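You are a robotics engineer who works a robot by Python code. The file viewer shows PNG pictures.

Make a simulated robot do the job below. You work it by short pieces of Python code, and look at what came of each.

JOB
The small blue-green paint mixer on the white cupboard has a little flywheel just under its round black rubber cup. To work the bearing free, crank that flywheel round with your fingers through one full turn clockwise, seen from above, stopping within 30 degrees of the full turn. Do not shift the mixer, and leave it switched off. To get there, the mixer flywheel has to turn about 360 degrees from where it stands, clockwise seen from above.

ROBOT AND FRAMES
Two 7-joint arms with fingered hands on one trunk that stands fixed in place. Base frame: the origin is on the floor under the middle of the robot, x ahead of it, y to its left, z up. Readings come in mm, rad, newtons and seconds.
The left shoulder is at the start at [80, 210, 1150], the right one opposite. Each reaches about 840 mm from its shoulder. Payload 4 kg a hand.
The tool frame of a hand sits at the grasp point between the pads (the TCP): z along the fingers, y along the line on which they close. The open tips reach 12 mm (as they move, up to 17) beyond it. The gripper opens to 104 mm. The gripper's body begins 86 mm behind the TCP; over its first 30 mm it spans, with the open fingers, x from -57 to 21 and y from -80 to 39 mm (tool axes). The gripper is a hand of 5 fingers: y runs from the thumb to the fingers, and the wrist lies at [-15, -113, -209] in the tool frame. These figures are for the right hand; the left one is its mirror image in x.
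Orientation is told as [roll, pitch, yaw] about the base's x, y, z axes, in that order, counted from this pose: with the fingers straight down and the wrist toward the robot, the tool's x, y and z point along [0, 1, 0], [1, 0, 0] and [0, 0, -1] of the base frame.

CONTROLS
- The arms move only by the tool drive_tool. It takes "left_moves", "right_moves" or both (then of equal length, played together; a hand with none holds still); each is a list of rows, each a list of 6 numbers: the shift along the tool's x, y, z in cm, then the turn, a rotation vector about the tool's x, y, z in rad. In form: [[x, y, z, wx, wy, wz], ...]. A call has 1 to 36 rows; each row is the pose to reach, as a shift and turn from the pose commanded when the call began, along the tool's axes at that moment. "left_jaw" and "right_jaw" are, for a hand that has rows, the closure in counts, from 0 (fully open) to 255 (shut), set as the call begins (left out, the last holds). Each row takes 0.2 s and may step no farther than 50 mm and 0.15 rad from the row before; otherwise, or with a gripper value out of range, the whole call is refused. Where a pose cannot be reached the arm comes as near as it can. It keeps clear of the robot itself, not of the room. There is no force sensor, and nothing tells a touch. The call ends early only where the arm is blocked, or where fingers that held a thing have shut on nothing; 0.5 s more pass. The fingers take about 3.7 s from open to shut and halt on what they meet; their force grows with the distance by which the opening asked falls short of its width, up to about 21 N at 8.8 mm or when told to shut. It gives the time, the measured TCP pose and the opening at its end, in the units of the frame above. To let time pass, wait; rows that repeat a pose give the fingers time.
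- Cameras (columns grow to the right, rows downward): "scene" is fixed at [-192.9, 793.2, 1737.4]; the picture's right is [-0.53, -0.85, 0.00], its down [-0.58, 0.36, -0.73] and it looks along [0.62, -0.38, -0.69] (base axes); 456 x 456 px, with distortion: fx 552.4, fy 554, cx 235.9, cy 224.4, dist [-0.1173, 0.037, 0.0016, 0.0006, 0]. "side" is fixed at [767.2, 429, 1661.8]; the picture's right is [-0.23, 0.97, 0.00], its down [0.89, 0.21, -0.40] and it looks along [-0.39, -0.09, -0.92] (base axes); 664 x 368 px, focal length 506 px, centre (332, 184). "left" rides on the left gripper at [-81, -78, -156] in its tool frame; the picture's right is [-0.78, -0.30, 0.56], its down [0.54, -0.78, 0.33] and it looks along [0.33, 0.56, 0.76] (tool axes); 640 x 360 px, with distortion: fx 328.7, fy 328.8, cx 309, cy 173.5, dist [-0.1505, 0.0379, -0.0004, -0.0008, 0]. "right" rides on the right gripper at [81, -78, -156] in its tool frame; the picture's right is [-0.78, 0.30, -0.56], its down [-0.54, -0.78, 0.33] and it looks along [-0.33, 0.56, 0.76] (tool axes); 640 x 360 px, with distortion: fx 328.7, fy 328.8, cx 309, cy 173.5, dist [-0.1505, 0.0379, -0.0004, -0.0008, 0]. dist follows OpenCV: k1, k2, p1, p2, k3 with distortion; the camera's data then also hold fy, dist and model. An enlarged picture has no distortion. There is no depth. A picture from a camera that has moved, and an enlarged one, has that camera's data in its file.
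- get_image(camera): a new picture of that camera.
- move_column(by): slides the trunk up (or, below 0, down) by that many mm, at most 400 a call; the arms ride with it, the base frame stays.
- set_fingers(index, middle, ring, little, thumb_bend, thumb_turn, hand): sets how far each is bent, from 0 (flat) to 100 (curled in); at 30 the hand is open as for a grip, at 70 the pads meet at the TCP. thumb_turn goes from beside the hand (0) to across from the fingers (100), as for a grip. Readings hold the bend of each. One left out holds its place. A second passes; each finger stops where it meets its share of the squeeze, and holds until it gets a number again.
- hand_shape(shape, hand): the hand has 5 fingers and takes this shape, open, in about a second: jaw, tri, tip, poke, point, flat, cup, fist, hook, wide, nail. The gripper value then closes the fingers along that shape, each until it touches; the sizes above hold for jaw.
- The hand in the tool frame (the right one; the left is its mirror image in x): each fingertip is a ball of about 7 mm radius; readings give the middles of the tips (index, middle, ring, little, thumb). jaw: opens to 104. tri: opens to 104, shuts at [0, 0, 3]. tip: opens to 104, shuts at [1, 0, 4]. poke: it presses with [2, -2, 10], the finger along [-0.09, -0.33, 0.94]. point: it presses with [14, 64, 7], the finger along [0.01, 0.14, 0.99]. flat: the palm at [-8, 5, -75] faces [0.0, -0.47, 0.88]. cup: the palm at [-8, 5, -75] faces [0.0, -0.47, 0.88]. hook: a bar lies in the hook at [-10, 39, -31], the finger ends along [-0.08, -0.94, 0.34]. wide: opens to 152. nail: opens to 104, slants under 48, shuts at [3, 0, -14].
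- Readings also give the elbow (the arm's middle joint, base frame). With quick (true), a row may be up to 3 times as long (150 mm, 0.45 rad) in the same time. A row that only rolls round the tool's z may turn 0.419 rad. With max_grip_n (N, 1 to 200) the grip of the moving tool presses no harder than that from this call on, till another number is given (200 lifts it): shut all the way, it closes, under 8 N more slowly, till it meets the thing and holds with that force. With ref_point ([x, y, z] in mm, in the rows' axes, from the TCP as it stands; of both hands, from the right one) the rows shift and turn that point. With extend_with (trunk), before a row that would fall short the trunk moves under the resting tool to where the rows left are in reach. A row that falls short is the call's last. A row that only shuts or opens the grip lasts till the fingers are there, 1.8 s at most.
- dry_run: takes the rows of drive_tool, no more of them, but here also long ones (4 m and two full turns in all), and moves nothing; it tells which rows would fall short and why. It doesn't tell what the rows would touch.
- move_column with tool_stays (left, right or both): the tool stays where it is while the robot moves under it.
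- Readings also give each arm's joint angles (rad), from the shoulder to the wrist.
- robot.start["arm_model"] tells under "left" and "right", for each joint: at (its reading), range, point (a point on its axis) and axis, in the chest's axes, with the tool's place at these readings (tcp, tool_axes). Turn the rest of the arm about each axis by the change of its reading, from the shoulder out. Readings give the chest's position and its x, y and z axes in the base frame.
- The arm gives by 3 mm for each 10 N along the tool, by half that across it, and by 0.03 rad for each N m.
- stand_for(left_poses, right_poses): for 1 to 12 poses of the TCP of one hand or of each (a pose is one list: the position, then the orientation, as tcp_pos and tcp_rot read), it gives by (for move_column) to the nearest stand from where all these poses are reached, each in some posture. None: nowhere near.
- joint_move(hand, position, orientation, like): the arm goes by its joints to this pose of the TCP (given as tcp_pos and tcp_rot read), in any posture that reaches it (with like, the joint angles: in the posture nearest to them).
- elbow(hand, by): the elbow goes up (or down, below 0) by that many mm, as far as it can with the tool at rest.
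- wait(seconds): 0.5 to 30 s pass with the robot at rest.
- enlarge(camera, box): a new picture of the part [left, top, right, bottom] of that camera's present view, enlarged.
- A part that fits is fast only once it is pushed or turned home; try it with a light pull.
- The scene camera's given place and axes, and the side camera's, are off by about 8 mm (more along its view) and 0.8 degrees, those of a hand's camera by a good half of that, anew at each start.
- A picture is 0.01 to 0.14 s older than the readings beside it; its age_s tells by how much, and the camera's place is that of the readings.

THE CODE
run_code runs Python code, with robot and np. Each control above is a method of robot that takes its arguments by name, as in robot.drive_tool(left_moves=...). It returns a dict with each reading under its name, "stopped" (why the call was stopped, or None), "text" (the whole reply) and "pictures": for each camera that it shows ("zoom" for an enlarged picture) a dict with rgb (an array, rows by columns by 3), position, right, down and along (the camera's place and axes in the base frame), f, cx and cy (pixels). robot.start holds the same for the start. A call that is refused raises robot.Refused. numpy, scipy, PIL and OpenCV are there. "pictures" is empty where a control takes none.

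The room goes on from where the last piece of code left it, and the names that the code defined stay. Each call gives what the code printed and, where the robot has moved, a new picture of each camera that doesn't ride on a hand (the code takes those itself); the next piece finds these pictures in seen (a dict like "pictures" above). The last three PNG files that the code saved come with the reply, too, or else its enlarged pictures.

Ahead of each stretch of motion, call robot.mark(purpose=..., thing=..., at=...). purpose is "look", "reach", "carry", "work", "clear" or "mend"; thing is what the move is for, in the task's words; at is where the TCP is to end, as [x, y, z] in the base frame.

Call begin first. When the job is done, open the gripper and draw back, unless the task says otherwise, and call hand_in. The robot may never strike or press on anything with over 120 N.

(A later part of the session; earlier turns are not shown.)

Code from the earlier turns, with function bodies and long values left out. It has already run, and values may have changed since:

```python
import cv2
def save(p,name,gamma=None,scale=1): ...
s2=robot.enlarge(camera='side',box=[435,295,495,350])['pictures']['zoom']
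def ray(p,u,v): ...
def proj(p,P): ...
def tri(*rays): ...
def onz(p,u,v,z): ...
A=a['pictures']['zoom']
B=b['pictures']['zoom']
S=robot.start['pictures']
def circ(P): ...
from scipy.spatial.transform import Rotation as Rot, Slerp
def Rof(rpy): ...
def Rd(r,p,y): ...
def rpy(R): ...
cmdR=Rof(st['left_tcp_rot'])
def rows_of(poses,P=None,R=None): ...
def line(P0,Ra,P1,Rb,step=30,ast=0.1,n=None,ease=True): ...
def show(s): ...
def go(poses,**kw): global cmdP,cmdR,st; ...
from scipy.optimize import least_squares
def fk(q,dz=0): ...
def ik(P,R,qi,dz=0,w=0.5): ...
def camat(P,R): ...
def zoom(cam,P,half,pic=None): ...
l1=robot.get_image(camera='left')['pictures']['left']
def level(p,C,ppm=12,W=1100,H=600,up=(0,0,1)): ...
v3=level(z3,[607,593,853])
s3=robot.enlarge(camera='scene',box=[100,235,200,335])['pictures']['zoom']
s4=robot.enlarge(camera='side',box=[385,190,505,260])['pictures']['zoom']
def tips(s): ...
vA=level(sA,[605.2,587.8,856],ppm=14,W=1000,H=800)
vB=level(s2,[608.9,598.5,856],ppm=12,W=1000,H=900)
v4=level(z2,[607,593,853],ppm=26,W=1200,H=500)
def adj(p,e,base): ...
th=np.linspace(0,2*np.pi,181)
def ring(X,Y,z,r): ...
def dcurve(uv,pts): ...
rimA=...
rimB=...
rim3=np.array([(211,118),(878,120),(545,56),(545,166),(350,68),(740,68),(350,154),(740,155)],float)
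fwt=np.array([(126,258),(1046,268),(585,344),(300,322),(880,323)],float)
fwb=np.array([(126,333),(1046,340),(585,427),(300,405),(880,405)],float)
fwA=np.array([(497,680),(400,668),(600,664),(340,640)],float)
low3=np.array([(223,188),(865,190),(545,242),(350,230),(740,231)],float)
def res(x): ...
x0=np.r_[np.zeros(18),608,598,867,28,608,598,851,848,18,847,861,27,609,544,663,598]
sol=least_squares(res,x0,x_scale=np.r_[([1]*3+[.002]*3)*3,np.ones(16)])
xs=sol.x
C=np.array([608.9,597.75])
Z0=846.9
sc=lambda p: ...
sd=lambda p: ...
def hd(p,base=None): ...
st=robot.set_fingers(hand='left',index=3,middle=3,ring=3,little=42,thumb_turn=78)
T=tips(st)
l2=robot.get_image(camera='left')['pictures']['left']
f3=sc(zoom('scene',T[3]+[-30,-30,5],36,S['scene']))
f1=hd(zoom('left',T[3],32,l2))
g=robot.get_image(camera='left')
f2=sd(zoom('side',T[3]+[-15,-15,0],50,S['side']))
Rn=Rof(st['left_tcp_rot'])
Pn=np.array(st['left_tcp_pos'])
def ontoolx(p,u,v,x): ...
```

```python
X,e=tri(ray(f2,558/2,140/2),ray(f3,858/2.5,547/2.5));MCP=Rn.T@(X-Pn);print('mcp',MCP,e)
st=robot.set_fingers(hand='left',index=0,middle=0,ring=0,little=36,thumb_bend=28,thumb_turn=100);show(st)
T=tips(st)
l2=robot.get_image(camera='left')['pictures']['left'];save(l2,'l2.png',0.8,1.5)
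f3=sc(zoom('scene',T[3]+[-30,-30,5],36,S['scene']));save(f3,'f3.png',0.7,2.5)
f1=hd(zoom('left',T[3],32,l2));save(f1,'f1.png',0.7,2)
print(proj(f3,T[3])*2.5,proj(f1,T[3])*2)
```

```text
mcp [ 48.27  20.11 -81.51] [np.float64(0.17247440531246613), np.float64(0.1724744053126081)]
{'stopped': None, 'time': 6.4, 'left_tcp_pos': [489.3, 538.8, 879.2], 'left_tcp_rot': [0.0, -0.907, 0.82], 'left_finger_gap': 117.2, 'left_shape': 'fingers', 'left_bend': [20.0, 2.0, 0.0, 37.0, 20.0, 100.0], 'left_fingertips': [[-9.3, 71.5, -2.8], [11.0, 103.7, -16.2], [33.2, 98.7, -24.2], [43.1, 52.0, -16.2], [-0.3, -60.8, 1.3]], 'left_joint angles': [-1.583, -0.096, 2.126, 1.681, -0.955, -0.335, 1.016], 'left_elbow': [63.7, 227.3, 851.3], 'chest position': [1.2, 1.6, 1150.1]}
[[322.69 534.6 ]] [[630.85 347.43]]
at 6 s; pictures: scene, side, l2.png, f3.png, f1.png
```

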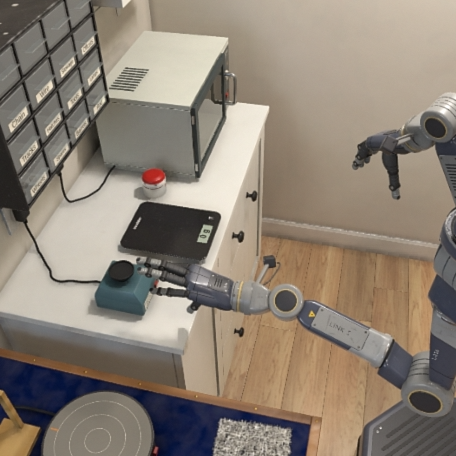

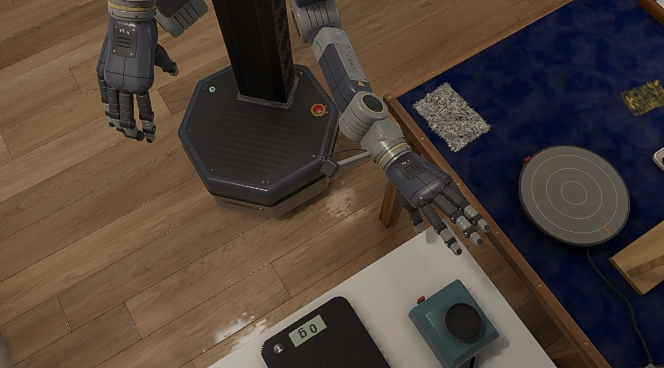

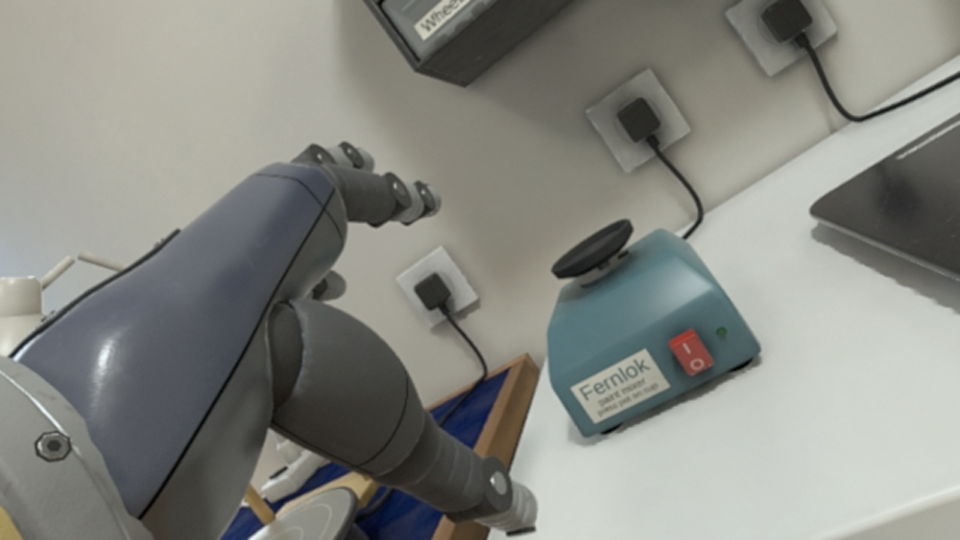

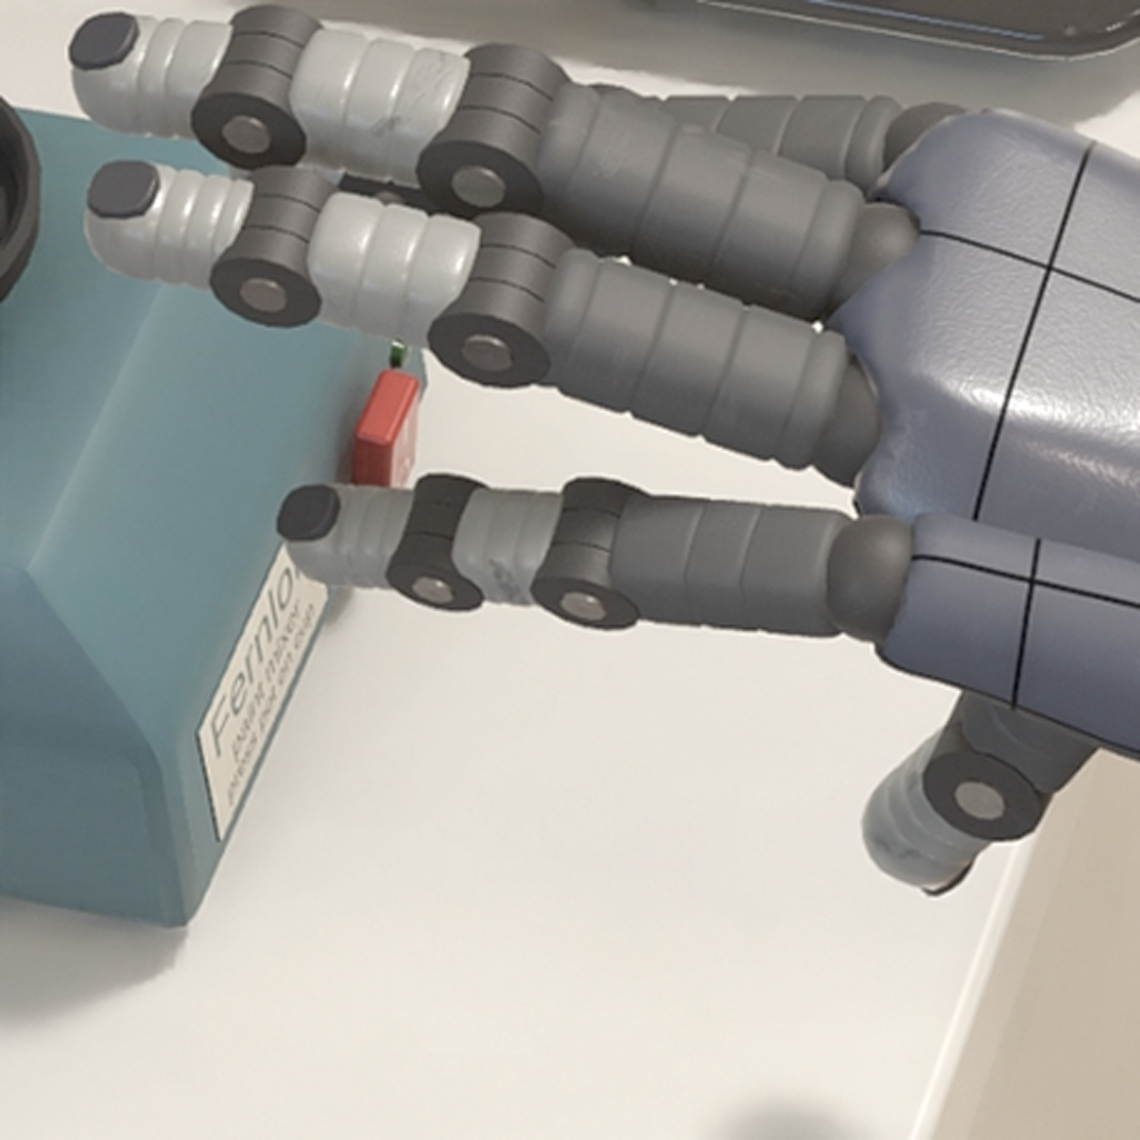

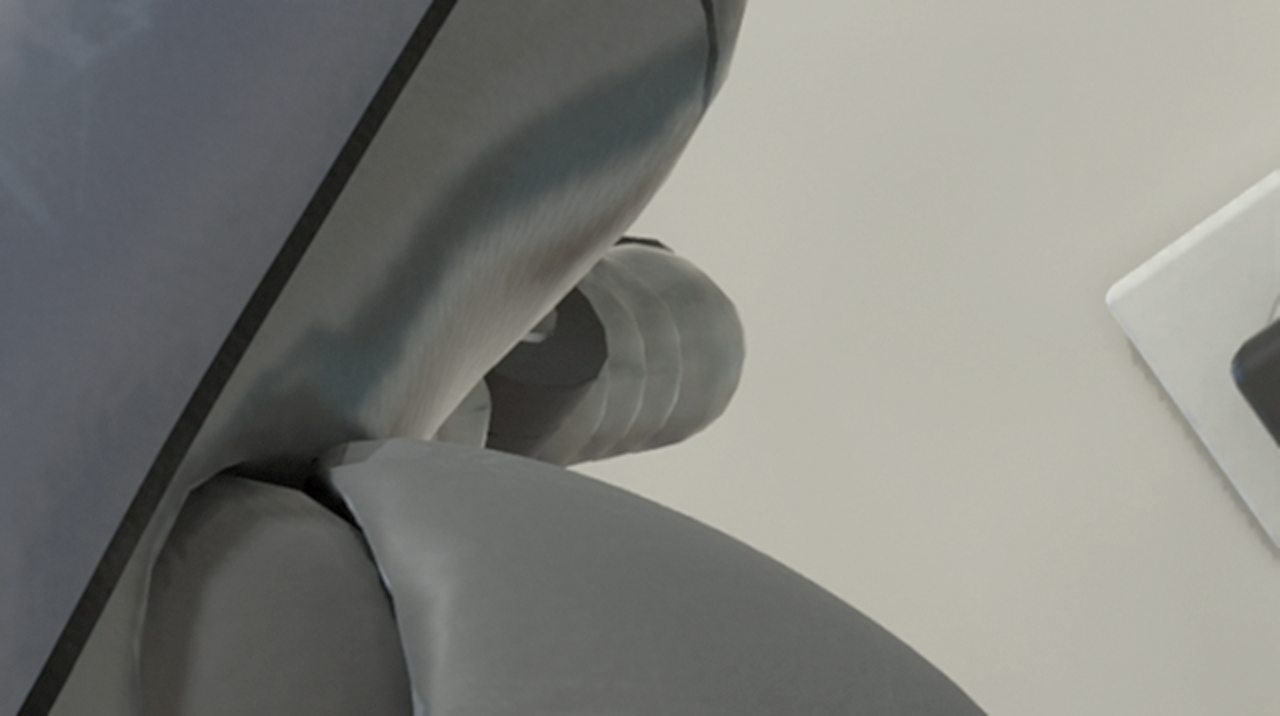

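```python
Rn=Rof(st['left_tcp_rot']);Pn=np.array(st['left_tcp_pos'])
TIP=np.array([43.0,52.0,-16.0])
DIP=ontoolx(f3,432/2.5,590/2.5,51)-[6.8,0,.5];PIP=ontoolx(f3,583/2.5,605/2.5,53.5)-[7.5,0,.5]
print(ontoolx(f3,328/2.5,537/2.5,43),DIP,PIP)
d_=TIP-DIP;d_/=np.linalg.norm(d_);print(d_)
def Rwork(az,tilt,phi):
    s=np.array([-1.,0,0]);s-=d_*(s@d_);s/=np.linalg.norm(s);dors=np.cross(s,d_)
    if dors[1]<0: dors=-dors
    az,tilt,phi=np.radians([az,tilt,phi])
    u=np.cos(phi)*dors+np.sin(phi)*s
    D=np.array([np.cos(az)*np.cos(tilt),np.sin(az)*np.cos(tilt),-np.sin(tilt)]);U=np.array([np.cos(az)*np.sin(tilt),np.sin(az)*np.sin(tilt),np.cos(tilt)])
    return np.array([D,U,np.cross(D,U)]).T@np.array([d_,u,np.cross(d_,u)])
def pol(az,r,h): return np.array([C[0]+r*np.cos(np.radians(az)),C[1]+r*np.sin(np.radians(az)),Z0+h])
cmdP=Pn.copy()   # rows are relative; count from the measured pose
RW=Rwork(52,13,55)
def tpath(tp): return [(p-r_@TIP,r_) for p,r_ in tp]
path=tpath(line(cmdP+cmdR@TIP,cmdR,pol(250,38,11),RW,step=18,ast=0.085))
ft=np.array(st['left_fingertips'])
def mix(p): d=np.atleast_2d(p)-[C[0],C[1],Z0];return np.c_[(d[:,0]-d[:,1])*.7071,(d[:,0]+d[:,1])*.7071,d[:,2]]
q=np.array(st['left_joint angles'])
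for p,r_ in path:
    q,e=ik(p,r_,q);w=mix(ft@r_.T+p);print('ring',w[2].round(),'lit',w[3].round(),'th',w[4].round(),q,fk(q)[2][3].round(),fk(q)[2][5].round())
c=camat(*path[-1]);print(c['position'],proj(c,[pol(0,0,5),pol(315,17,5)]),path[-1][0],rpy(RW))
print(robot.dry_run(left_moves=rows_of(path+tpath([(pol(a_,24,6),RW) for a_ in range(250,169,-10)])))['text'])
```

```text
[ 43.    51.34 -16.38] [ 44.2   44.19 -31.55] [ 46.    35.83 -50.36]
[-0.07  0.45  0.89]
ring [-75. -82. 122.] lit [ -81. -105.   80.] th [ -30. -158.  -18.] [-1.65 -0.14  2.14  1.65 -1.03 -0.4   1.17] [ 66. 242. 852.] [329. 373. 917.]
ring [-71. -77. 117.] lit [ -74. -100.   75.] th [ -16. -151.  -19.] [-1.73 -0.18  2.15  1.61 -1.1  -0.48  1.34] [ 71. 256. 853.] [343. 368. 914.]
ring [-66. -71. 111.] lit [-66. -94.  69.] th [   1. -143.  -21.] [-1.82 -0.24  2.16  1.56 -1.13 -0.58  1.49] [ 79. 271. 856.] [359. 362. 912.]
ring [-61. -64. 104.] lit [-56. -87.  62.] th [  20. -134.  -21.] [-1.85 -0.32  2.07  1.51 -1.12 -0.71  1.66] [ 87. 298. 863.] [378. 356. 910.]
ring [-56. -57.  96.] lit [-46. -79.  55.] th [  39. -124.  -21.] [-1.85 -0.49  1.87  1.45 -1.02 -0.9   1.86] [ 99. 344. 882.] [398. 350. 909.]
ring [-50. -50.  88.] lit [-35. -72.  47.] th [  58. -113.  -20.] [-1.85 -0.75  1.57  1.41 -0.8  -1.11  2.14] [117. 411. 930.] [410. 349. 909.]
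ring [-44. -43.  79.] lit [-25. -64.  40.] th [  76. -102.  -18.] [-1.85 -0.76  1.57  1.4  -0.77 -1.08  2.24] [118. 414. 933.] [411. 354. 910.]
ring [-38. -36.  70.] lit [-14. -57.  32.] th [ 92. -91. -16.] [-1.85 -0.78  1.57  1.39 -0.74 -1.05  2.33] [118. 417. 936.] [412. 359. 911.]
ring [-32. -30.  61.] lit [ -5. -50.  26.] th [107. -80. -13.] [-1.85 -0.79  1.57  1.38 -0.7  -1.03  2.41] [119. 420. 939.] [413. 364. 913.]
ring [-27. -25.  53.] lit [  4. -44.  20.] th [119. -71. -10.] [-1.85 -0.8   1.57  1.37 -0.67 -1.    2.49] [120. 423. 942.] [415. 369. 915.]
ring [-22. -20.  46.] lit [ 11. -38.  15.] th [128. -63.  -8.] [-1.85 -0.82  1.57  1.37 -0.64 -0.98  2.54] [121. 425. 945.] [415. 373. 917.]
ring [-18. -17.  40.] lit [ 16. -35.  11.] th [135. -57.  -6.] [-1.85 -0.83  1.57  1.36 -0.61 -0.97  2.59] [121. 427. 947.] [416. 376. 918.]
[598.14 367.31 976.22] [[244.17 176.44]
 [259.61 185.91]] [647.24 515.83 864.02] [-1.   -0.38  1.85]
left hand would fall short: row 6, 7, 8, 9, 10, 11, 12, 13, 14, 15, 16, 17, 18, 19, 20, 21 (row 6: joint 1 at its end (1 is at the shoulder); short by 4.0 mm and 0.017 rad; another posture of the arm reaches the last pose; with extend_with the robot looks for a place from which the rows are in reach)
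left fingertips at the last pose, as now bent (base frame): [[621.0, 615.0, 893.0], [590.0, 642.0, 896.0], [573.0, 637.0, 880.0], [585.0, 600.0, 851.0], [653.0, 501.0, 834.0]]
at 6 s; pictures: scene, side
```

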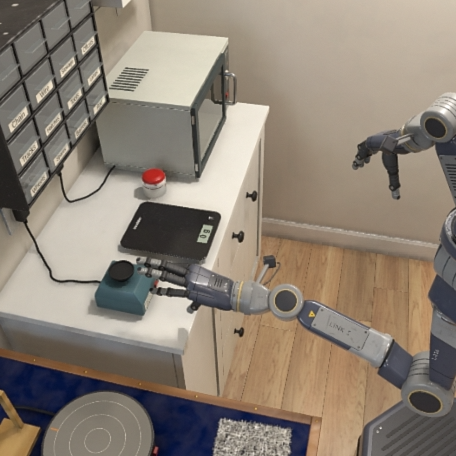

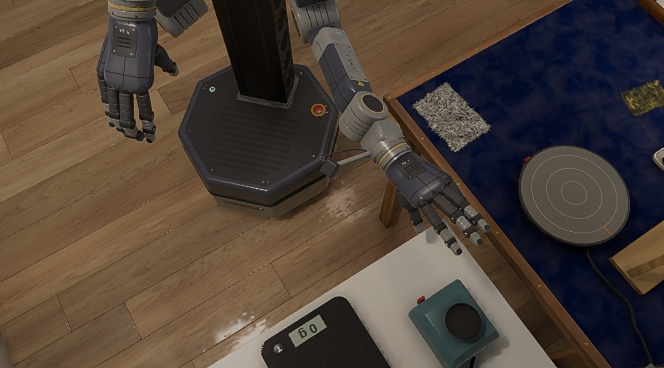

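```python
qn=np.array(st['left_joint angles'])
tipJ=pol(225,75,62);PJ=tipJ-RW@TIP
print(PJ,mix(tipJ))
for qi in ([0.6,0.3,0,1.4,-1.2,-0.4,2.1],[0.0,0.3,0.5,1.4,-1.2,-0.4,2.1],[-0.5,0.4,1.1,1.4,-1.2,-0.4,2.1],[0.6,0.3,0,1.4,1.6,0.4,-0.7]):
    q,e=ik(PJ,RW,np.array(qi,float));print(q,round(e,2),fk(q)[2][3],fk(q)[2][5])
    for t in np.linspace(0,1,7):
        p,r_,pts=fk(qn+(q-qn)*t);w=mix(ft@r_.T+p);print('   lit',w[3].round(),'th',w[4].round(),np.degrees(rpy(r_)).round(),pts[3].round(),pts[5].round())
    for a_,r_,h_ in((250,38,11),(250,24,6),(175,24,6)):
        q,e=ik(pol(a_,r_,h_)-RW@TIP,RW,q);print('      ',q,fk(q)[2][3].round())
```

```text
[607.21 498.5  915.02] [[  0. -75.  62.]]
[ 0.29  0.46 -0.05  1.36 -1.13 -0.95  2.04] 0.0 [191.33 243.35 872.8 ] [469.28 310.71 965.51]
   lit [ -86. -111.   84.] th [ -41. -165.  -16.] [  0. -52.  47.] [ 64. 228. 851.] [317. 375. 918.]
   lit [ -69. -133.    5.] th [  -4. -198.  -75.] [-13. -42.  60.] [ 62. 201. 850.] [325. 342. 887.]
   lit [ -37. -150.  -41.] th [  47. -216. -100.] [-24. -32.  71.] [ 78. 179. 851.] [348. 309. 876.]
   lit [  -2. -150.  -50.] th [  97. -211.  -90.] [-33. -25.  80.] [106. 169. 853.] [381. 285. 885.]
   lit [  23. -133.  -29.] th [ 131. -183.  -55.] [-42. -21.  88.] [139. 176. 857.] [417. 278. 910.]
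   lit [  24. -105.   13.] th [ 139. -142.   -5.] [-50. -20.  97.] [171. 201. 864.] [449. 287. 940.]
   lit [ -0. -75.  62.] th [119. -98.  45.] [-57. -22. 106.] [191. 243. 873.] [469. 311. 966.]
       [ 0.32  0.57 -0.09  1.02 -1.27 -0.87  2.3 ] [219. 257. 887.]
       [ 0.34  0.6  -0.09  0.96 -1.29 -0.84  2.34] [225. 262. 892.]
       [ 0.4   0.58 -0.07  1.   -1.27 -0.78  2.3 ] [215. 267. 888.]
[-0.08  0.5   0.49  1.36 -1.3  -0.79  1.96] 0.0 [208.08 189.79 878.68] [469.28 310.71 965.51]
   lit [ -86. -111.   84.] th [ -41. -165.  -16.] [  0. -52.  47.] [ 64. 228. 851.] [317. 375. 918.]
   lit [ -78. -131.   10.] th [ -15. -194.  -73.] [-11. -43.  59.] [ 63. 198. 850.] [322. 347. 887.]
   lit [ -55. -148.  -36.] th [  25. -212. -101.] [-21. -35.  69.] [ 77. 172. 852.] [339. 318. 872.]
   lit [ -26. -150.  -51.] th [  69. -209. -100.] [-30. -29.  79.] [103. 155. 855.] [368. 296. 875.]
   lit [  -1. -136.  -37.] th [ 105. -185.  -71.] [-39. -24.  88.] [138. 151. 861.] [404. 286. 895.]
   lit [  10. -109.    3.] th [ 124. -145.  -20.] [-48. -22.  97.] [174. 163. 868.] [440. 291. 927.]
   lit [ -0. -75.  62.] th [119. -98.  45.] [-57. -22. 106.] [208. 190. 879.] [469. 311. 966.]
       [ 0.05  0.6   0.41  1.02 -1.52 -0.72  2.27] [234. 208. 892.]
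       [ 0.09  0.63  0.4   0.96 -1.55 -0.7   2.31] [241. 216. 896.]
       [ 0.13  0.6   0.42  1.   -1.52 -0.63  2.26] [235. 222. 893.]
[-0.35  0.64  0.98  1.36 -1.51 -0.59  1.91] 0.0 [233.56 135.11 902.34] [469.28 310.71 965.52]
   lit [ -86. -111.   84.] th [ -41. -165.  -16.] [  0. -52.  47.] [ 64. 228. 851.] [317. 375. 918.]
   lit [ -84. -132.   12.] th [ -23. -194.  -73.] [-10. -44.  58.] [ 65. 191. 850.] [318. 350. 884.]
   lit [ -67. -150.  -34.] th [  11. -212. -104.] [-19. -37.  69.] [ 81. 158. 854.] [332. 322. 867.]
   lit [ -40. -154.  -53.] th [  53. -212. -107.] [-28. -31.  78.] [109. 132. 861.] [359. 299. 867.]
   lit [ -13. -141.  -41.] th [  92. -190.  -81.] [-37. -27.  87.] [147. 119. 871.] [395. 287. 884.]
   lit [   3. -113.   -2.] th [ 116. -149.  -29.] [-47. -24.  96.] [190. 119. 885.] [434. 291. 918.]
   lit [ -0. -75.  62.] th [119. -98.  45.] [-57. -22. 106.] [234. 135. 902.] [469. 311. 966.]
       [-0.14  0.67  0.8   1.02 -1.77 -0.59  2.28] [253. 171. 907.]
       [-0.08  0.69  0.77  0.96 -1.81 -0.57  2.33] [260. 181. 911.]
       [-0.05  0.68  0.81  1.   -1.77 -0.5   2.27] [257. 187. 908.]
[ 0.27  0.46 -0.02  1.36  2.    0.94 -1.11] 0.0 [191.97 240.81 872.76] [469.26 310.73 965.57]
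   lit [ -86. -111.   84.] th [ -41. -165.  -16.] [  0. -52.  47.] [ 64. 228. 851.] [317. 375. 918.]
   lit [  10. -127.   37.] th [  56. -199.  -50.] [-17. -49.  45.] [ 62. 201. 850.] [325. 342. 887.]
   lit [  70. -140.   59.] th [ 132. -210.  -20.] [-42. -52.  59.] [ 78. 179. 851.] [347. 309. 876.]
   lit [  75. -135.  101.] th [ 162. -191.   37.] [-68. -50.  84.] [105. 168. 853.] [380. 286. 885.]
   lit [  45. -117.  120.] th [ 153. -154.   77.] [-79. -40. 103.] [139. 175. 857.] [416. 278. 909.]
   lit [ 16. -94. 104.] th [ 133. -118.   79.] [-73. -30. 109.] [171. 199. 864.] [448. 287. 939.]
   lit [ -0. -75.  62.] th [119. -98.  45.] [-57. -22. 106.] [192. 241. 873.] [469. 311. 966.]
       [ 0.3   0.57 -0.06  1.02  1.86  0.87 -0.84] [219. 254. 887.]
       [ 0.33  0.6  -0.06  0.96  1.84  0.83 -0.81] [225. 260. 892.]
       [ 0.38  0.58 -0.05  1.    1.86  0.77 -0.85] [216. 265. 888.]
at 6 s; pictures: none, as the robot has not moved
```

```python
t0=cmdP+cmdR@TIP;tE=pol(250,38,11)
WR=np.array([15,-113,-209.])
def bez(via,n=16,yawx=0,pw=1.0):
    s=Slerp([0,1],Rot.from_matrix([cmdR,RW]));out=[]
    for i in range(1,n+1):
        t=i/n;t=min(1,0.6*t+0.4*(3*t*t-2*t**3))
        out.append(((1-t)**2*t0+2*t*(1-t)*via+t*t*tE,Rot.from_euler('z',np.radians(yawx)*6.75*t*(1-t)**2).as_matrix()@s(1-(1-t)**pw).as_matrix()))
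    return tpath(out)
tail=tpath([(pol(a_,24,6),RW) for a_ in range(250,169,-20)])
for via,yx,pw in((pol(235,120,70),0,1),(pol(235,130,70),0,2),(pol(225,110,75),8,1),(pol(235,130,80),8,1),(pol(240,150,80),8,1),(pol(225,120,90),15,1)):
    path=bez(via,16,yx,pw);q=qn
    for p,r_ in path: q,e=ik(p,r_,q)
    print(via,yx,pw,q,fk(q)[2][3].round());print('   ',robot.dry_run(left_moves=rows_of(path+tail))['text'].split('\n')[0])
```

```text
[540.07 499.45 916.9 ] 0 1 [-1.85 -0.83  1.57  1.36 -0.61 -0.97  2.59] [121. 427. 947.]
    left hand would fall short: row 8, 9, 10, 11, 12, 13, 14, 15, 16, 17, 18, 19, 20, 21 (row 8: joint 1 at its end (1 is at the shoulder); short by 14.0 mm and 0.07 rad; another posture of the arm reaches the last pose; with extend_with the robot looks for a place from which the rows are in reach)
[534.34 491.26 916.9 ] 0 2 [-1.85 -0.83  1.57  1.36 -0.61 -0.97  2.59] [121. 427. 947.]
    left hand would fall short: row 7, 8, 9, 10, 11, 12, 13, 14, 15, 16, 17, 18, 19, 20, 21 (row 7: joint 1 at its end (1 is at the shoulder); short by 15.0 mm and 0.105 rad; another posture of the arm reaches the last pose; with extend_with the robot looks for a place from which the rows are in reach)
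[531.12 519.97 921.9 ] 8 1 [-1.85 -0.83  1.57  1.36 -0.61 -0.97  2.59] [121. 427. 947.]
    left hand would fall short: row 6, 7, 8, 9, 10, 11, 12, 13, 14, 15, 16, 17, 18, 19, 20, 21 (row 6: joint 1 at its end (1 is at the shoulder); short by 11.0 mm and 0.07 rad; another posture of the arm reaches the last pose; with extend_with the robot looks for a place from which the rows are in reach)
[534.34 491.26 926.9 ] 8 1 [-1.85 -0.83  1.57  1.36 -0.61 -0.97  2.59] [121. 427. 947.]
    left hand would fall short: row 6, 7, 8, 9, 10, 11, 12, 13, 14, 15, 16, 17, 18, 19, 20, 21 (row 6: joint 1 at its end (1 is at the shoulder); short by 15.0 mm and 0.087 rad; another posture of the arm reaches the last pose; with extend_with the robot looks for a place from which the rows are in reach)
[533.9  467.85 926.9 ] 8 1 [-1.85 -0.83  1.57  1.36 -0.61 -0.97  2.59] [121. 427. 947.]
    left hand would fall short: row 5, 6, 7, 8, 9, 10, 11, 12, 13, 14, 15, 16, 17, 18, 19, 20, 21 (row 5: joint 1 at its end (1 is at the shoulder); short by 4.0 mm and 0.017 rad; another posture of the arm reaches the last pose; with extend_with the robot looks for a place from which the rows are in reach)
[524.05 512.9  936.9 ] 15 1 [-1.85 -0.83  1.57  1.36 -0.61 -0.97  2.59] [121. 427. 947.]
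    left hand would fall short: row 4, 5, 6, 7, 8, 9, 10, 11, 12, 13, 14, 15, 16, 17, 18, 19, 20, 21 (row 4: joint 1 at its end (1 is at the shoulder); short by 3.0 mm and 0.017 rad; another posture of the arm reaches the last pose; with extend_with the robot looks for a place from which the rows are in reach)
at 6 s; pictures: scene, side
```

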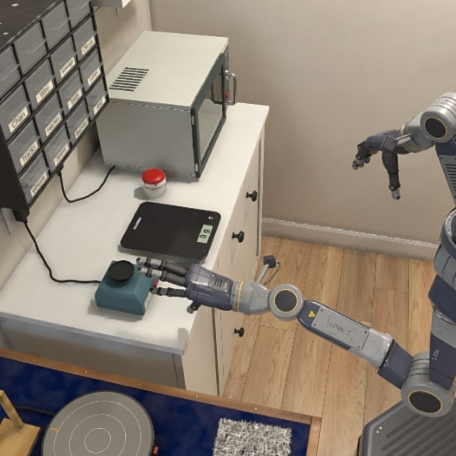

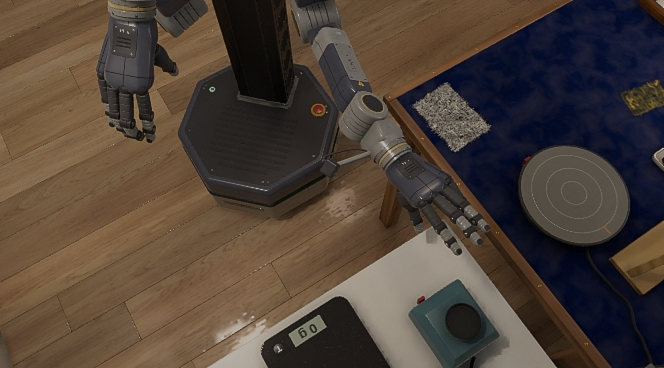

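```python
sl=Slerp([0,1],Rot.from_matrix([cmdR,RW]))
for fr,tj in((0.0,t0+[0,0,10]),(0.3,pol(195,115,90)),(0.5,pol(200,105,90)),(1,pol(210,90,90))):
  Rj=sl(fr).as_matrix();Pj=tj-Rj@TIP
  for qi in ([0.3,0.3,0.3,1.6,-1.2,-0.4,1.5],[-0.4,0.3,1,1.6,-1.2,-0.4,1.5],[-0.8,0.4,1.5,1.6,-1.2,-0.3,1.5]):
    q,e=ik(Pj,Rj,np.array(qi,float));W=[];Z=[]
    for t in np.linspace(0,1,11):
        p,r_,pts=fk(qn+(q-qn)*t);W.append(mix(ft@r_.T+p)[4]);Z.append(p[2])
    W=np.array(W);q2=q
    for p,r_ in tpath(line(tj,Rj,tE,RW,n=10)): q2,e2=ik(p,r_,q2)
    print(fr,q,fk(q)[2][3].round(),'minTCPz',round(min(Z)),'thumb',W[W[:,2].argmin()].round(),'-> end',q2,fk(q2)[2][3].round())
```

```text
0.0 [ 0.41  0.07  0.21  1.7  -0.75 -0.29  0.71] [ 84. 206. 850.] minTCPz 848 thumb [ -41. -187.  -45.] -> end [ 0.15  0.58  0.22  1.02 -1.42 -0.78  2.28] [228. 227. 889.]
0.0 [-0.11  0.1   0.78  1.7  -0.65 -0.26  0.57] [ 93. 194. 850.] minTCPz 850 thumb [ -42. -185.  -43.] -> end [-0.14  0.67  0.8   1.02 -1.77 -0.59  2.28] [253. 171. 907.]
0.0 [-0.29  0.12  0.99  1.7  -0.58 -0.24  0.47] [100. 186. 851.] minTCPz 849 thumb [ -42. -185.  -43.] -> end [-0.27  1.22  1.95  1.02 -0.78  0.39  0.33] [ 350.  116. 1055.]
0.3 [ 0.24  0.18  0.24  1.63 -1.09 -0.5   1.28] [114. 213. 851.] minTCPz 834 thumb [ -11. -193.  -56.] -> end [ 0.14  0.58  0.23  1.02 -1.43 -0.78  2.28] [228. 225. 889.]
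0.3 [-0.32  0.26  0.92  1.63 -1.09 -0.38  1.13] [136. 174. 857.] minTCPz 835 thumb [ -19. -191.  -56.] -> end [-0.13  0.67  0.78  1.02 -1.76 -0.6   2.28] [252. 172. 906.]
0.3 [-0.49  0.34  1.18  1.63 -1.04 -0.29  0.98] [155. 149. 865.] minTCPz 831 thumb [ -12. -194.  -60.] -> end [-0.19  0.71  0.93  1.02 -1.88 -0.54  2.31] [261. 158. 915.]
0.5 [ 0.17  0.25  0.25  1.59 -1.14 -0.63  1.48] [137. 214. 855.] minTCPz 823 thumb [   7. -198.  -65.] -> end [ 0.14  0.58  0.24  1.02 -1.43 -0.78  2.28] [228. 225. 889.]
0.5 [-0.37  0.37  0.96  1.59 -1.2  -0.45  1.33] [166. 159. 866.] minTCPz 823 thumb [  -5. -198.  -67.] -> end [-0.14  0.67  0.79  1.02 -1.76 -0.59  2.28] [253. 171. 907.]
0.5 [-0.53  0.52  1.27  1.59 -1.22 -0.3   1.17] [194. 120. 886.] minTCPz 817 thumb [  -8. -202.  -72.] -> end [-0.2   0.72  0.94  1.02 -1.89 -0.54  2.31] [262. 157. 916.]
1 [ 0.05  0.44  0.32  1.5  -1.13 -0.87  1.83] [193. 209. 871.] minTCPz 799 thumb [  39. -210.  -82.] -> end [ 0.13  0.58  0.26  1.02 -1.44 -0.77  2.27] [229. 223. 889.]
1 [-0.37  0.61  0.99  1.5  -1.31 -0.61  1.69] [227. 134. 898.] minTCPz 796 thumb [  23. -212.  -87.] -> end [-0.14  0.67  0.79  1.02 -1.77 -0.59  2.28] [253. 171. 907.]
1 [-0.5   0.78  1.28  1.5  -1.46 -0.43  1.62] [254.  94. 934.] minTCPz 791 thumb [  19. -217.  -93.] -> end [-0.2   0.72  0.96  1.02 -1.91 -0.53  2.32] [264. 155. 918.]
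at 6 s; pictures: none, as the robot has not moved
```

```python
Rj=sl(0.3).as_matrix();Pj=pol(195,115,102)-Rj@TIP
q,e=ik(Pj,Rj,np.array([0.3,0.2,0.2,1.63,-1.09,-0.5,1.28]))
robot.mark(purpose='reach',thing='mixer flywheel',at=(tE-RW@TIP).tolist())
st=robot.joint_move(hand='left',position=Pj.tolist(),orientation=rpy(Rj).tolist(),like=q.tolist());show(st)
print(Pj,np.round(rpy(Rj),3).tolist())
cmdP,cmdR=Pj.copy(),Rj.copy()
path=tpath(line(cmdP+cmdR@TIP,cmdR,tE,RW,step=16,ast=0.085))
print(robot.dry_run(left_moves=rows_of(path+tail))['text'])
for p,r_ in path:
    w=mix(ft@r_.T+p);print('ring',w[2].round(),'lit',w[3].round(),'th',w[4].round())
```

```text
{'stopped': None, 'time': 10.0, 'left_tcp_pos': [529.4, 518.9, 912.7], 'left_tcp_rot': [-0.421, -0.838, 1.25], 'left_finger_gap': 144.3, 'left_shape': 'fingers', 'left_bend': [1.0, 0.0, 0.0, 37.0, 31.0, 100.0], 'left_fingertips': [[-11.1, 96.0, -25.0], [11.3, 105.7, -20.2], [33.2, 98.7, -24.2], [41.9, 49.7, -15.9], [-0.3, -60.8, 1.3]], 'left_joint angles': [0.251, 0.183, 0.222, 1.669, -1.019, -0.532, 1.203], 'left_elbow': [115.3, 217.3, 852.4], 'chest position': [1.4, 1.6, 1149.8]}
[529.69 518.51 912.21] [-0.424, -0.841, 1.252]
every row is in reach
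left fingertips at the last pose, as now bent (base frame): [[600.0, 629.0, 916.0], [588.0, 643.0, 900.0], [574.0, 638.0, 882.0], [586.0, 600.0, 853.0], [653.0, 502.0, 836.0]]
ring [-60. -72. 138.] lit [-52. -95.  95.] th [  29. -141.   16.]
ring [-56. -66. 128.] lit [-45. -88.  86.] th [  42. -132.   13.]
ring [-51. -58. 116.] lit [-36. -80.  75.] th [  58. -122.    9.]
ring [-45. -50. 102.] lit [-26. -72.  63.] th [  75. -110.    5.]
ring [-39. -42.  87.] lit [-16. -63.  50.] th [ 91. -97.   2.]
ring [-33. -34.  73.] lit [ -6. -54.  38.] th [106. -85.  -1.]
ring [-27. -27.  60.] lit [  3. -46.  27.] th [118. -73.  -3.]
ring [-22. -21.  48.] lit [ 11. -39.  18.] th [128. -64.  -5.]
ring [-18. -17.  40.] lit [ 16. -35.  11.] th [135. -57.  -6.]
at 10 s; pictures: scene, side
```

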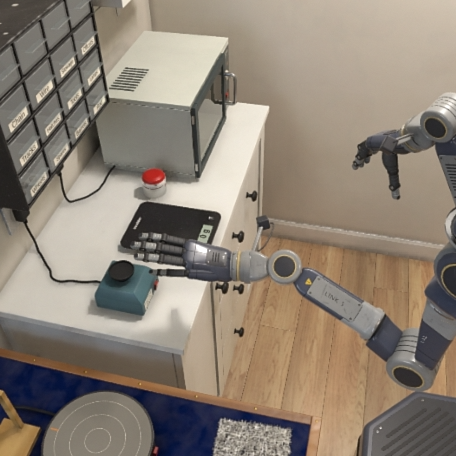

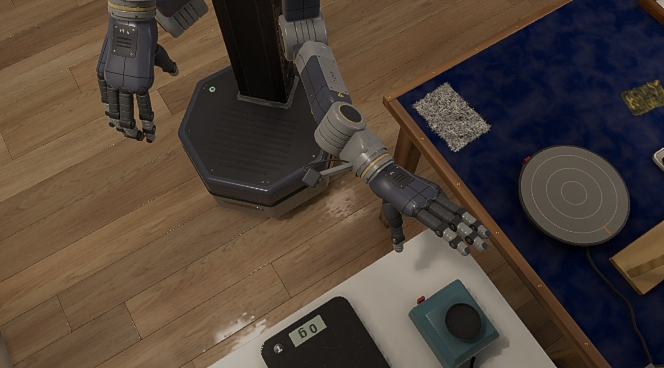

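```python
go(path)
def look(save_=True,g=0.6):
    global lp,lz,lv,T
    T=tips(st)
    lp=robot.get_image(camera='left')['pictures']['left']
    lz=hd(zoom('left',pol(0,0,8),42,hd(lp)))
    lv=level(lz,pol(0,0,6),ppm=14,W=1100,H=700)
    if save_: save(lv,'lv.png',g)
    d=T[3]-[C[0],C[1],Z0];print('tip by reading: az %.1f r %.2f h %.2f'%(np.degrees(np.arctan2(d[1],d[0]))%360,np.hypot(*d[:2]),d[2]),proj(lv,T[3]))
look()
save(lp,'lp.png',0.8,1.5)
f3=sc(zoom('scene',pol(230,20,6),24,sc(S['scene'])));save(f3,'f3.png',0.7,2);print(proj(f3,T[3])*2)
```

```text
{'stopped': None, 'time': 12.3, 'left_tcp_pos': [647.0, 515.7, 864.8], 'left_tcp_rot': [-1.003, -0.387, 1.849], 'left_finger_gap': 144.3, 'left_shape': 'fingers', 'left_bend': [1.0, 0.0, 0.0, 37.0, 31.0, 100.0], 'left_fingertips': [[-11.1, 96.0, -25.0], [11.3, 105.7, -20.2], [33.2, 98.7, -24.2], [41.9, 49.7, -15.9], [-0.3, -60.8, 1.3]], 'left_joint angles': [0.136, 0.569, 0.232, 1.044, -1.424, -0.782, 2.271], 'left_elbow': [225.8, 226.4, 888.4], "left joints allow a turn about the tool's z of": [2.967, -4.014], 'chest position': [3.9, 0.9, 1149.6]}
cmd [647.24 515.83 864.02] [-1.001, -0.383, 1.849]
tip by reading: az 252.6 r 39.76 h 11.86 [[391.   564.64]]
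[[634.9  343.71]]
at 12 s; pictures: scene, side, lv.png, lp.png, f3.png
```

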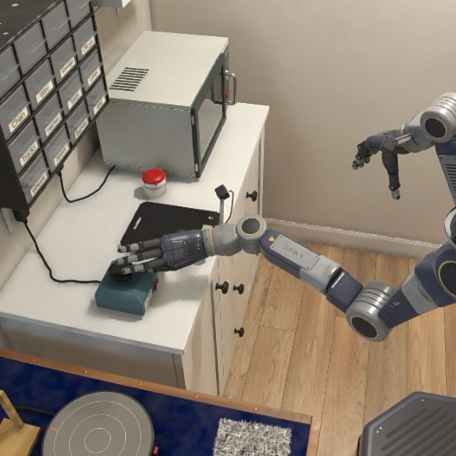

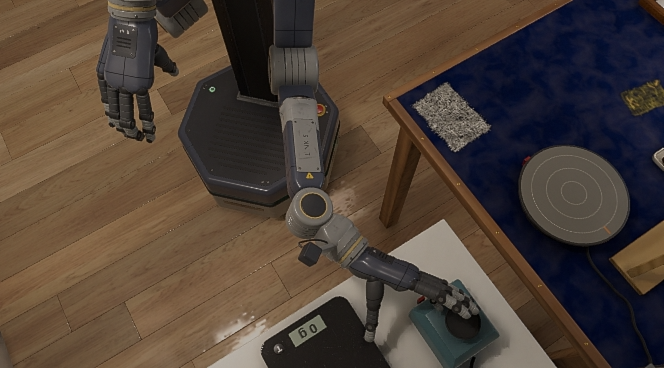

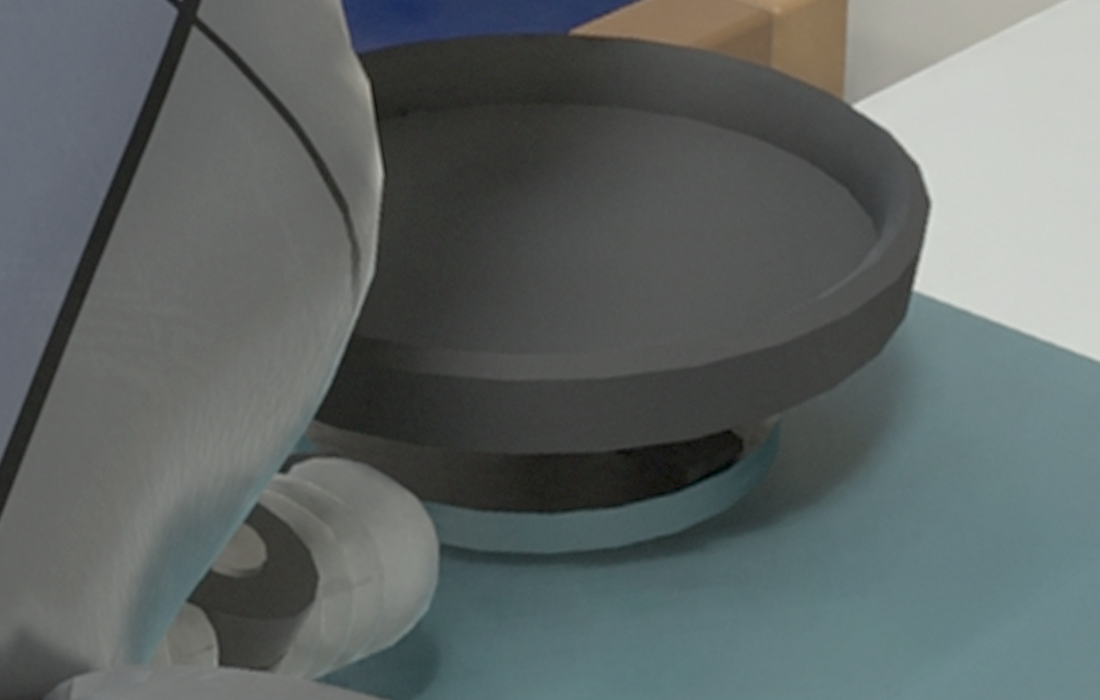

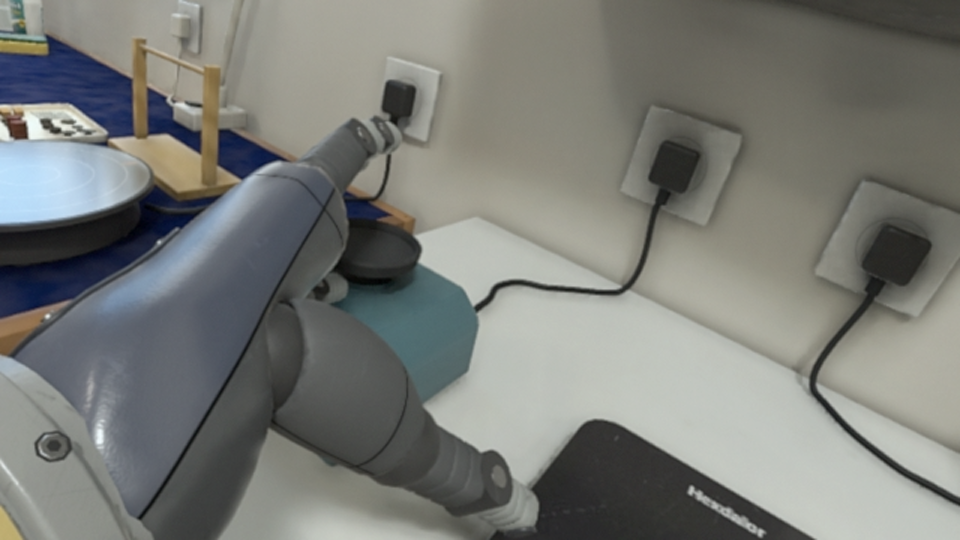

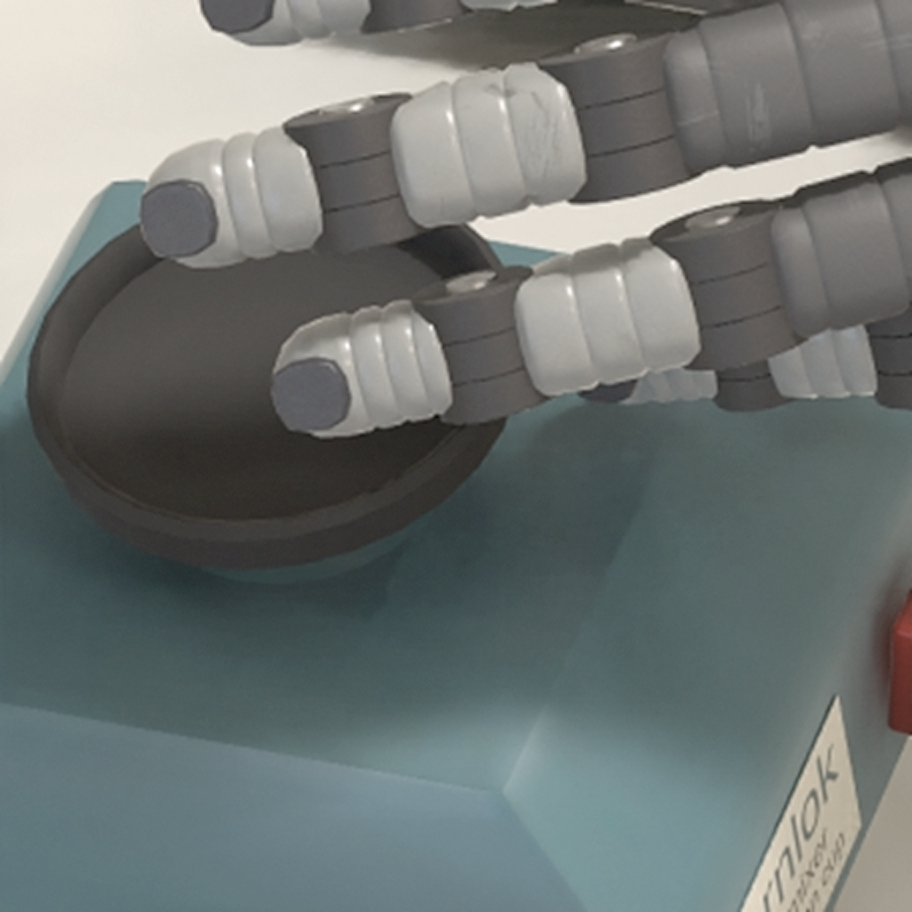

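```python
BOX=[190,150,332,230]
def grab():
    p=robot.enlarge(camera='left',box=BOX)['pictures']['zoom'];return hd(p)
TB=[178,166,267,216]
def grabtip():
    return hd(robot.enlarge(camera='left',box=TB)['pictures']['zoom'])
tp0=grabtip();save(tp0,'tp0.png',0.6,2)
G=dict(top=(27.75,21.1),low=(26.6,14.95),ft=(17.87,5.05),fb=(17.87,2.0))
def overlay(v,off=(0,0,0),g=0.55,tip=None):
    im=(255*(v['rgb']/255.)**g).astype(np.uint8).copy()
    for k,(r_,h_) in G.items():
        for u in proj(v,ring(C[0],C[1],Z0+h_,r_)[::2]+off): cv2.circle(im,tuple(int(round(x)) for x in u),1,(255,60,60) if k in('top','low') else (255,255,0),-1)
    if tip is not None:
        u=proj(v,tip)[0];rr=6.1*v['f']/((tip-v['position'])@v['along']);cv2.circle(im,tuple(int(round(x)) for x in u),int(rr),(0,255,0),1)
    return im
Rn=Rof(st['left_tcp_rot']);Pn=np.array(st['left_tcp_pos'])
save(overlay(lv,tip=Pn+Rn@TIP),'ov.png')
print(proj(tp0,Pn+Rn@TIP)*2)
```

```text
[[691.   349.51]]
at 12 s; pictures: tp0.png, ov.png
```

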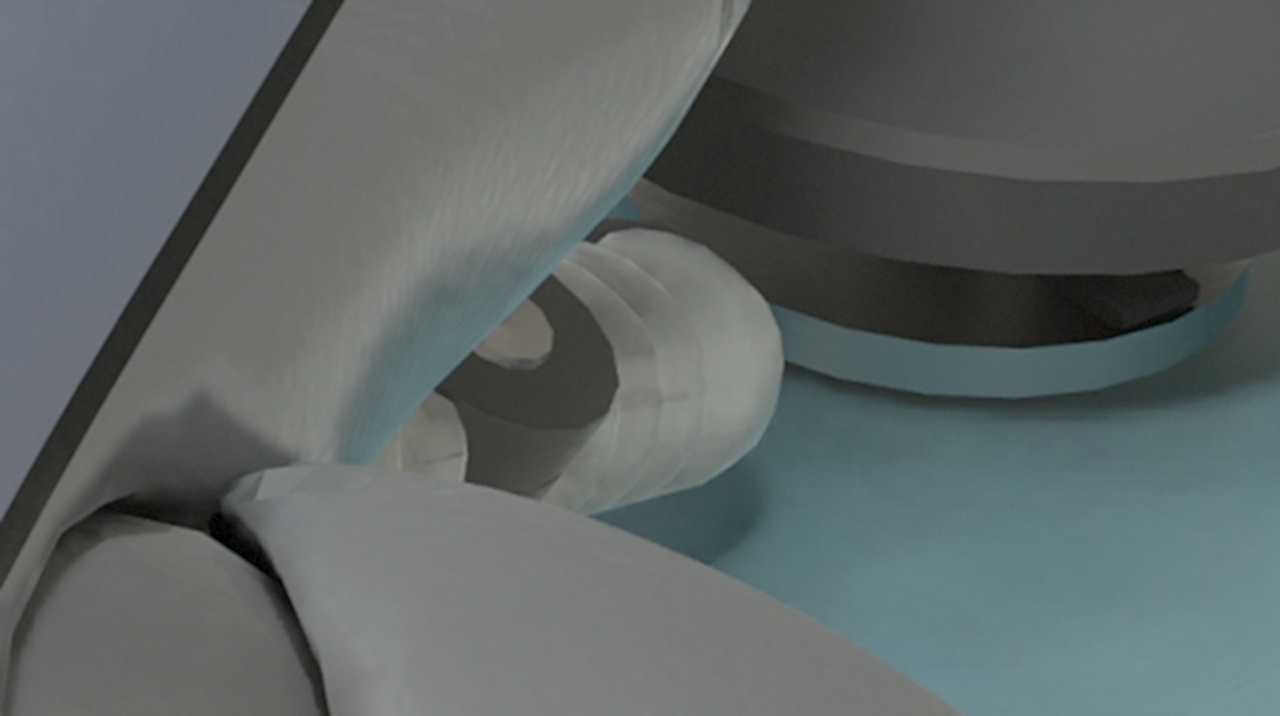

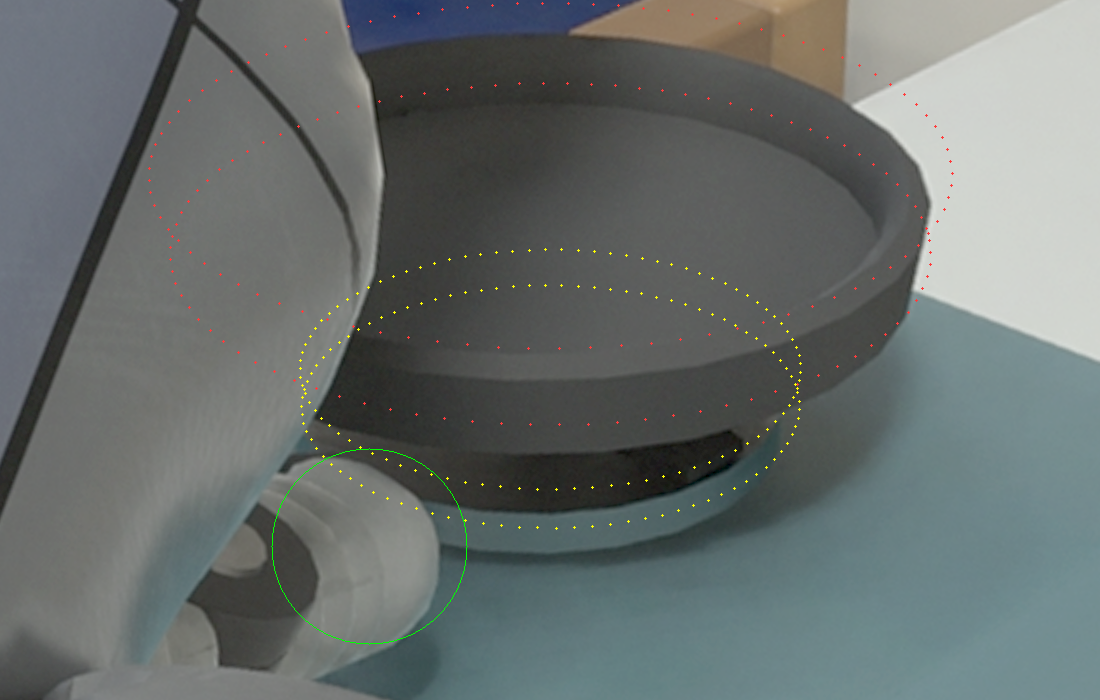

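```python
c=camat(Pn,Rn);print(c['position']-lp['position'],1000*(c['along']-lp['along']),1000*(c['right']-lp['right']))
print('tip dir before',(641/2-f1['cx'])/f1['f'],(347/2-f1['cy'])/f1['f'],' now',(655/2-tp0['cx'])/tp0['f'],(360/2-tp0['cy'])/tp0['f'])
from scipy.ndimage import map_coordinates,gaussian_filter
def fitcup(v,off0,show_=False,umin=None):
    im=np.log(gaussian_filter(v['rgb'].astype(float),(1.2,1.2,0))+12)
    caz=np.degrees(np.arctan2(v['position'][1]-C[1],v['position'][0]-C[0]))
    spec=[('top',np.arange(60,185,5)),('top',np.arange(-10,60,5)),('low',np.arange(-10,70,5)),('ft',np.arange(0,60,5)),('fb',np.arange(0,60,5))]
    off=np.array(off0,float)
    for W in (14,7,5):
        P=[];N=[];O=[]
        for k,an in spec:
            for a_ in an:
                p=pol(caz+a_,*G[k]);u=proj(v,[p+off,pol(caz+a_+1,*G[k])+off]);t=u[1]-u[0];t/=np.linalg.norm(t);n=np.array([-t[1],t[0]])
                s=np.arange(-W,W+.1,.5);pts=u[0]+s[:,None]*n
                if pts.min()<2 or pts[:,0].max()>im.shape[1]-2 or pts[:,1].max()>im.shape[0]-2: continue
                pr=np.stack([map_coordinates(im[...,c],[pts[:,1],pts[:,0]],order=1) for c in range(3)],1)
                gr=np.linalg.norm(np.gradient(pr,axis=0),axis=1);P.append(p);N.append(n);O.append(pts[gr.argmax()])
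        P,N,O=map(np.array,(P,N,O))
        s=least_squares(lambda o:np.r_[((proj(v,P+o)-O)*N).sum(1),(o@v['along'])*1.0],off,loss='soft_l1');off=s.x
    return off,np.median(np.abs(s.fun))
off,e=fitcup(lv,(-21*lv['right']+28*lv['down'])/14);print(off,e,off@lv['along'])
pp=np.array([(640,229),(700,246),(745,278),(774,318),(783,365),(776,408),(752,450),(705,483)])/2
cc,rr,_=circ(np.c_[pp,pp[:,0]]);o,d=ray(tp0,*cc);print(cc*2,rr*2)
for tt in (TIP,np.array(st['left_fingertips'][3])):
    D=(Pn+Rn@tt-o)@d;print(D,Rn.T@(o+d*D-Pn),rr*D*(d@tp0['along'])/tp0['f'])
save(overlay(lv,off,tip=o+d*D),'ov.png')
```

```text
[ 1.57 -0.34  0.15] [0.78 0.96 2.22] [-0.32 -0.77  1.  ]
tip dir before -0.26835043409629045 0.05197880257075206  now -0.2652343921620316 0.05509424014762093
[-0.78  3.86 -4.34] 1.0933176815155354 5.417409058551515
[648.66 365.07] 132.88735578407844
222.5243530781566 [ 44.63  51.72 -17.2 ] 6.267486511664507
220.6859097682938 [ 43.62  50.68 -18.34] 6.215706027921328
at 12 s; pictures: ov.png
```

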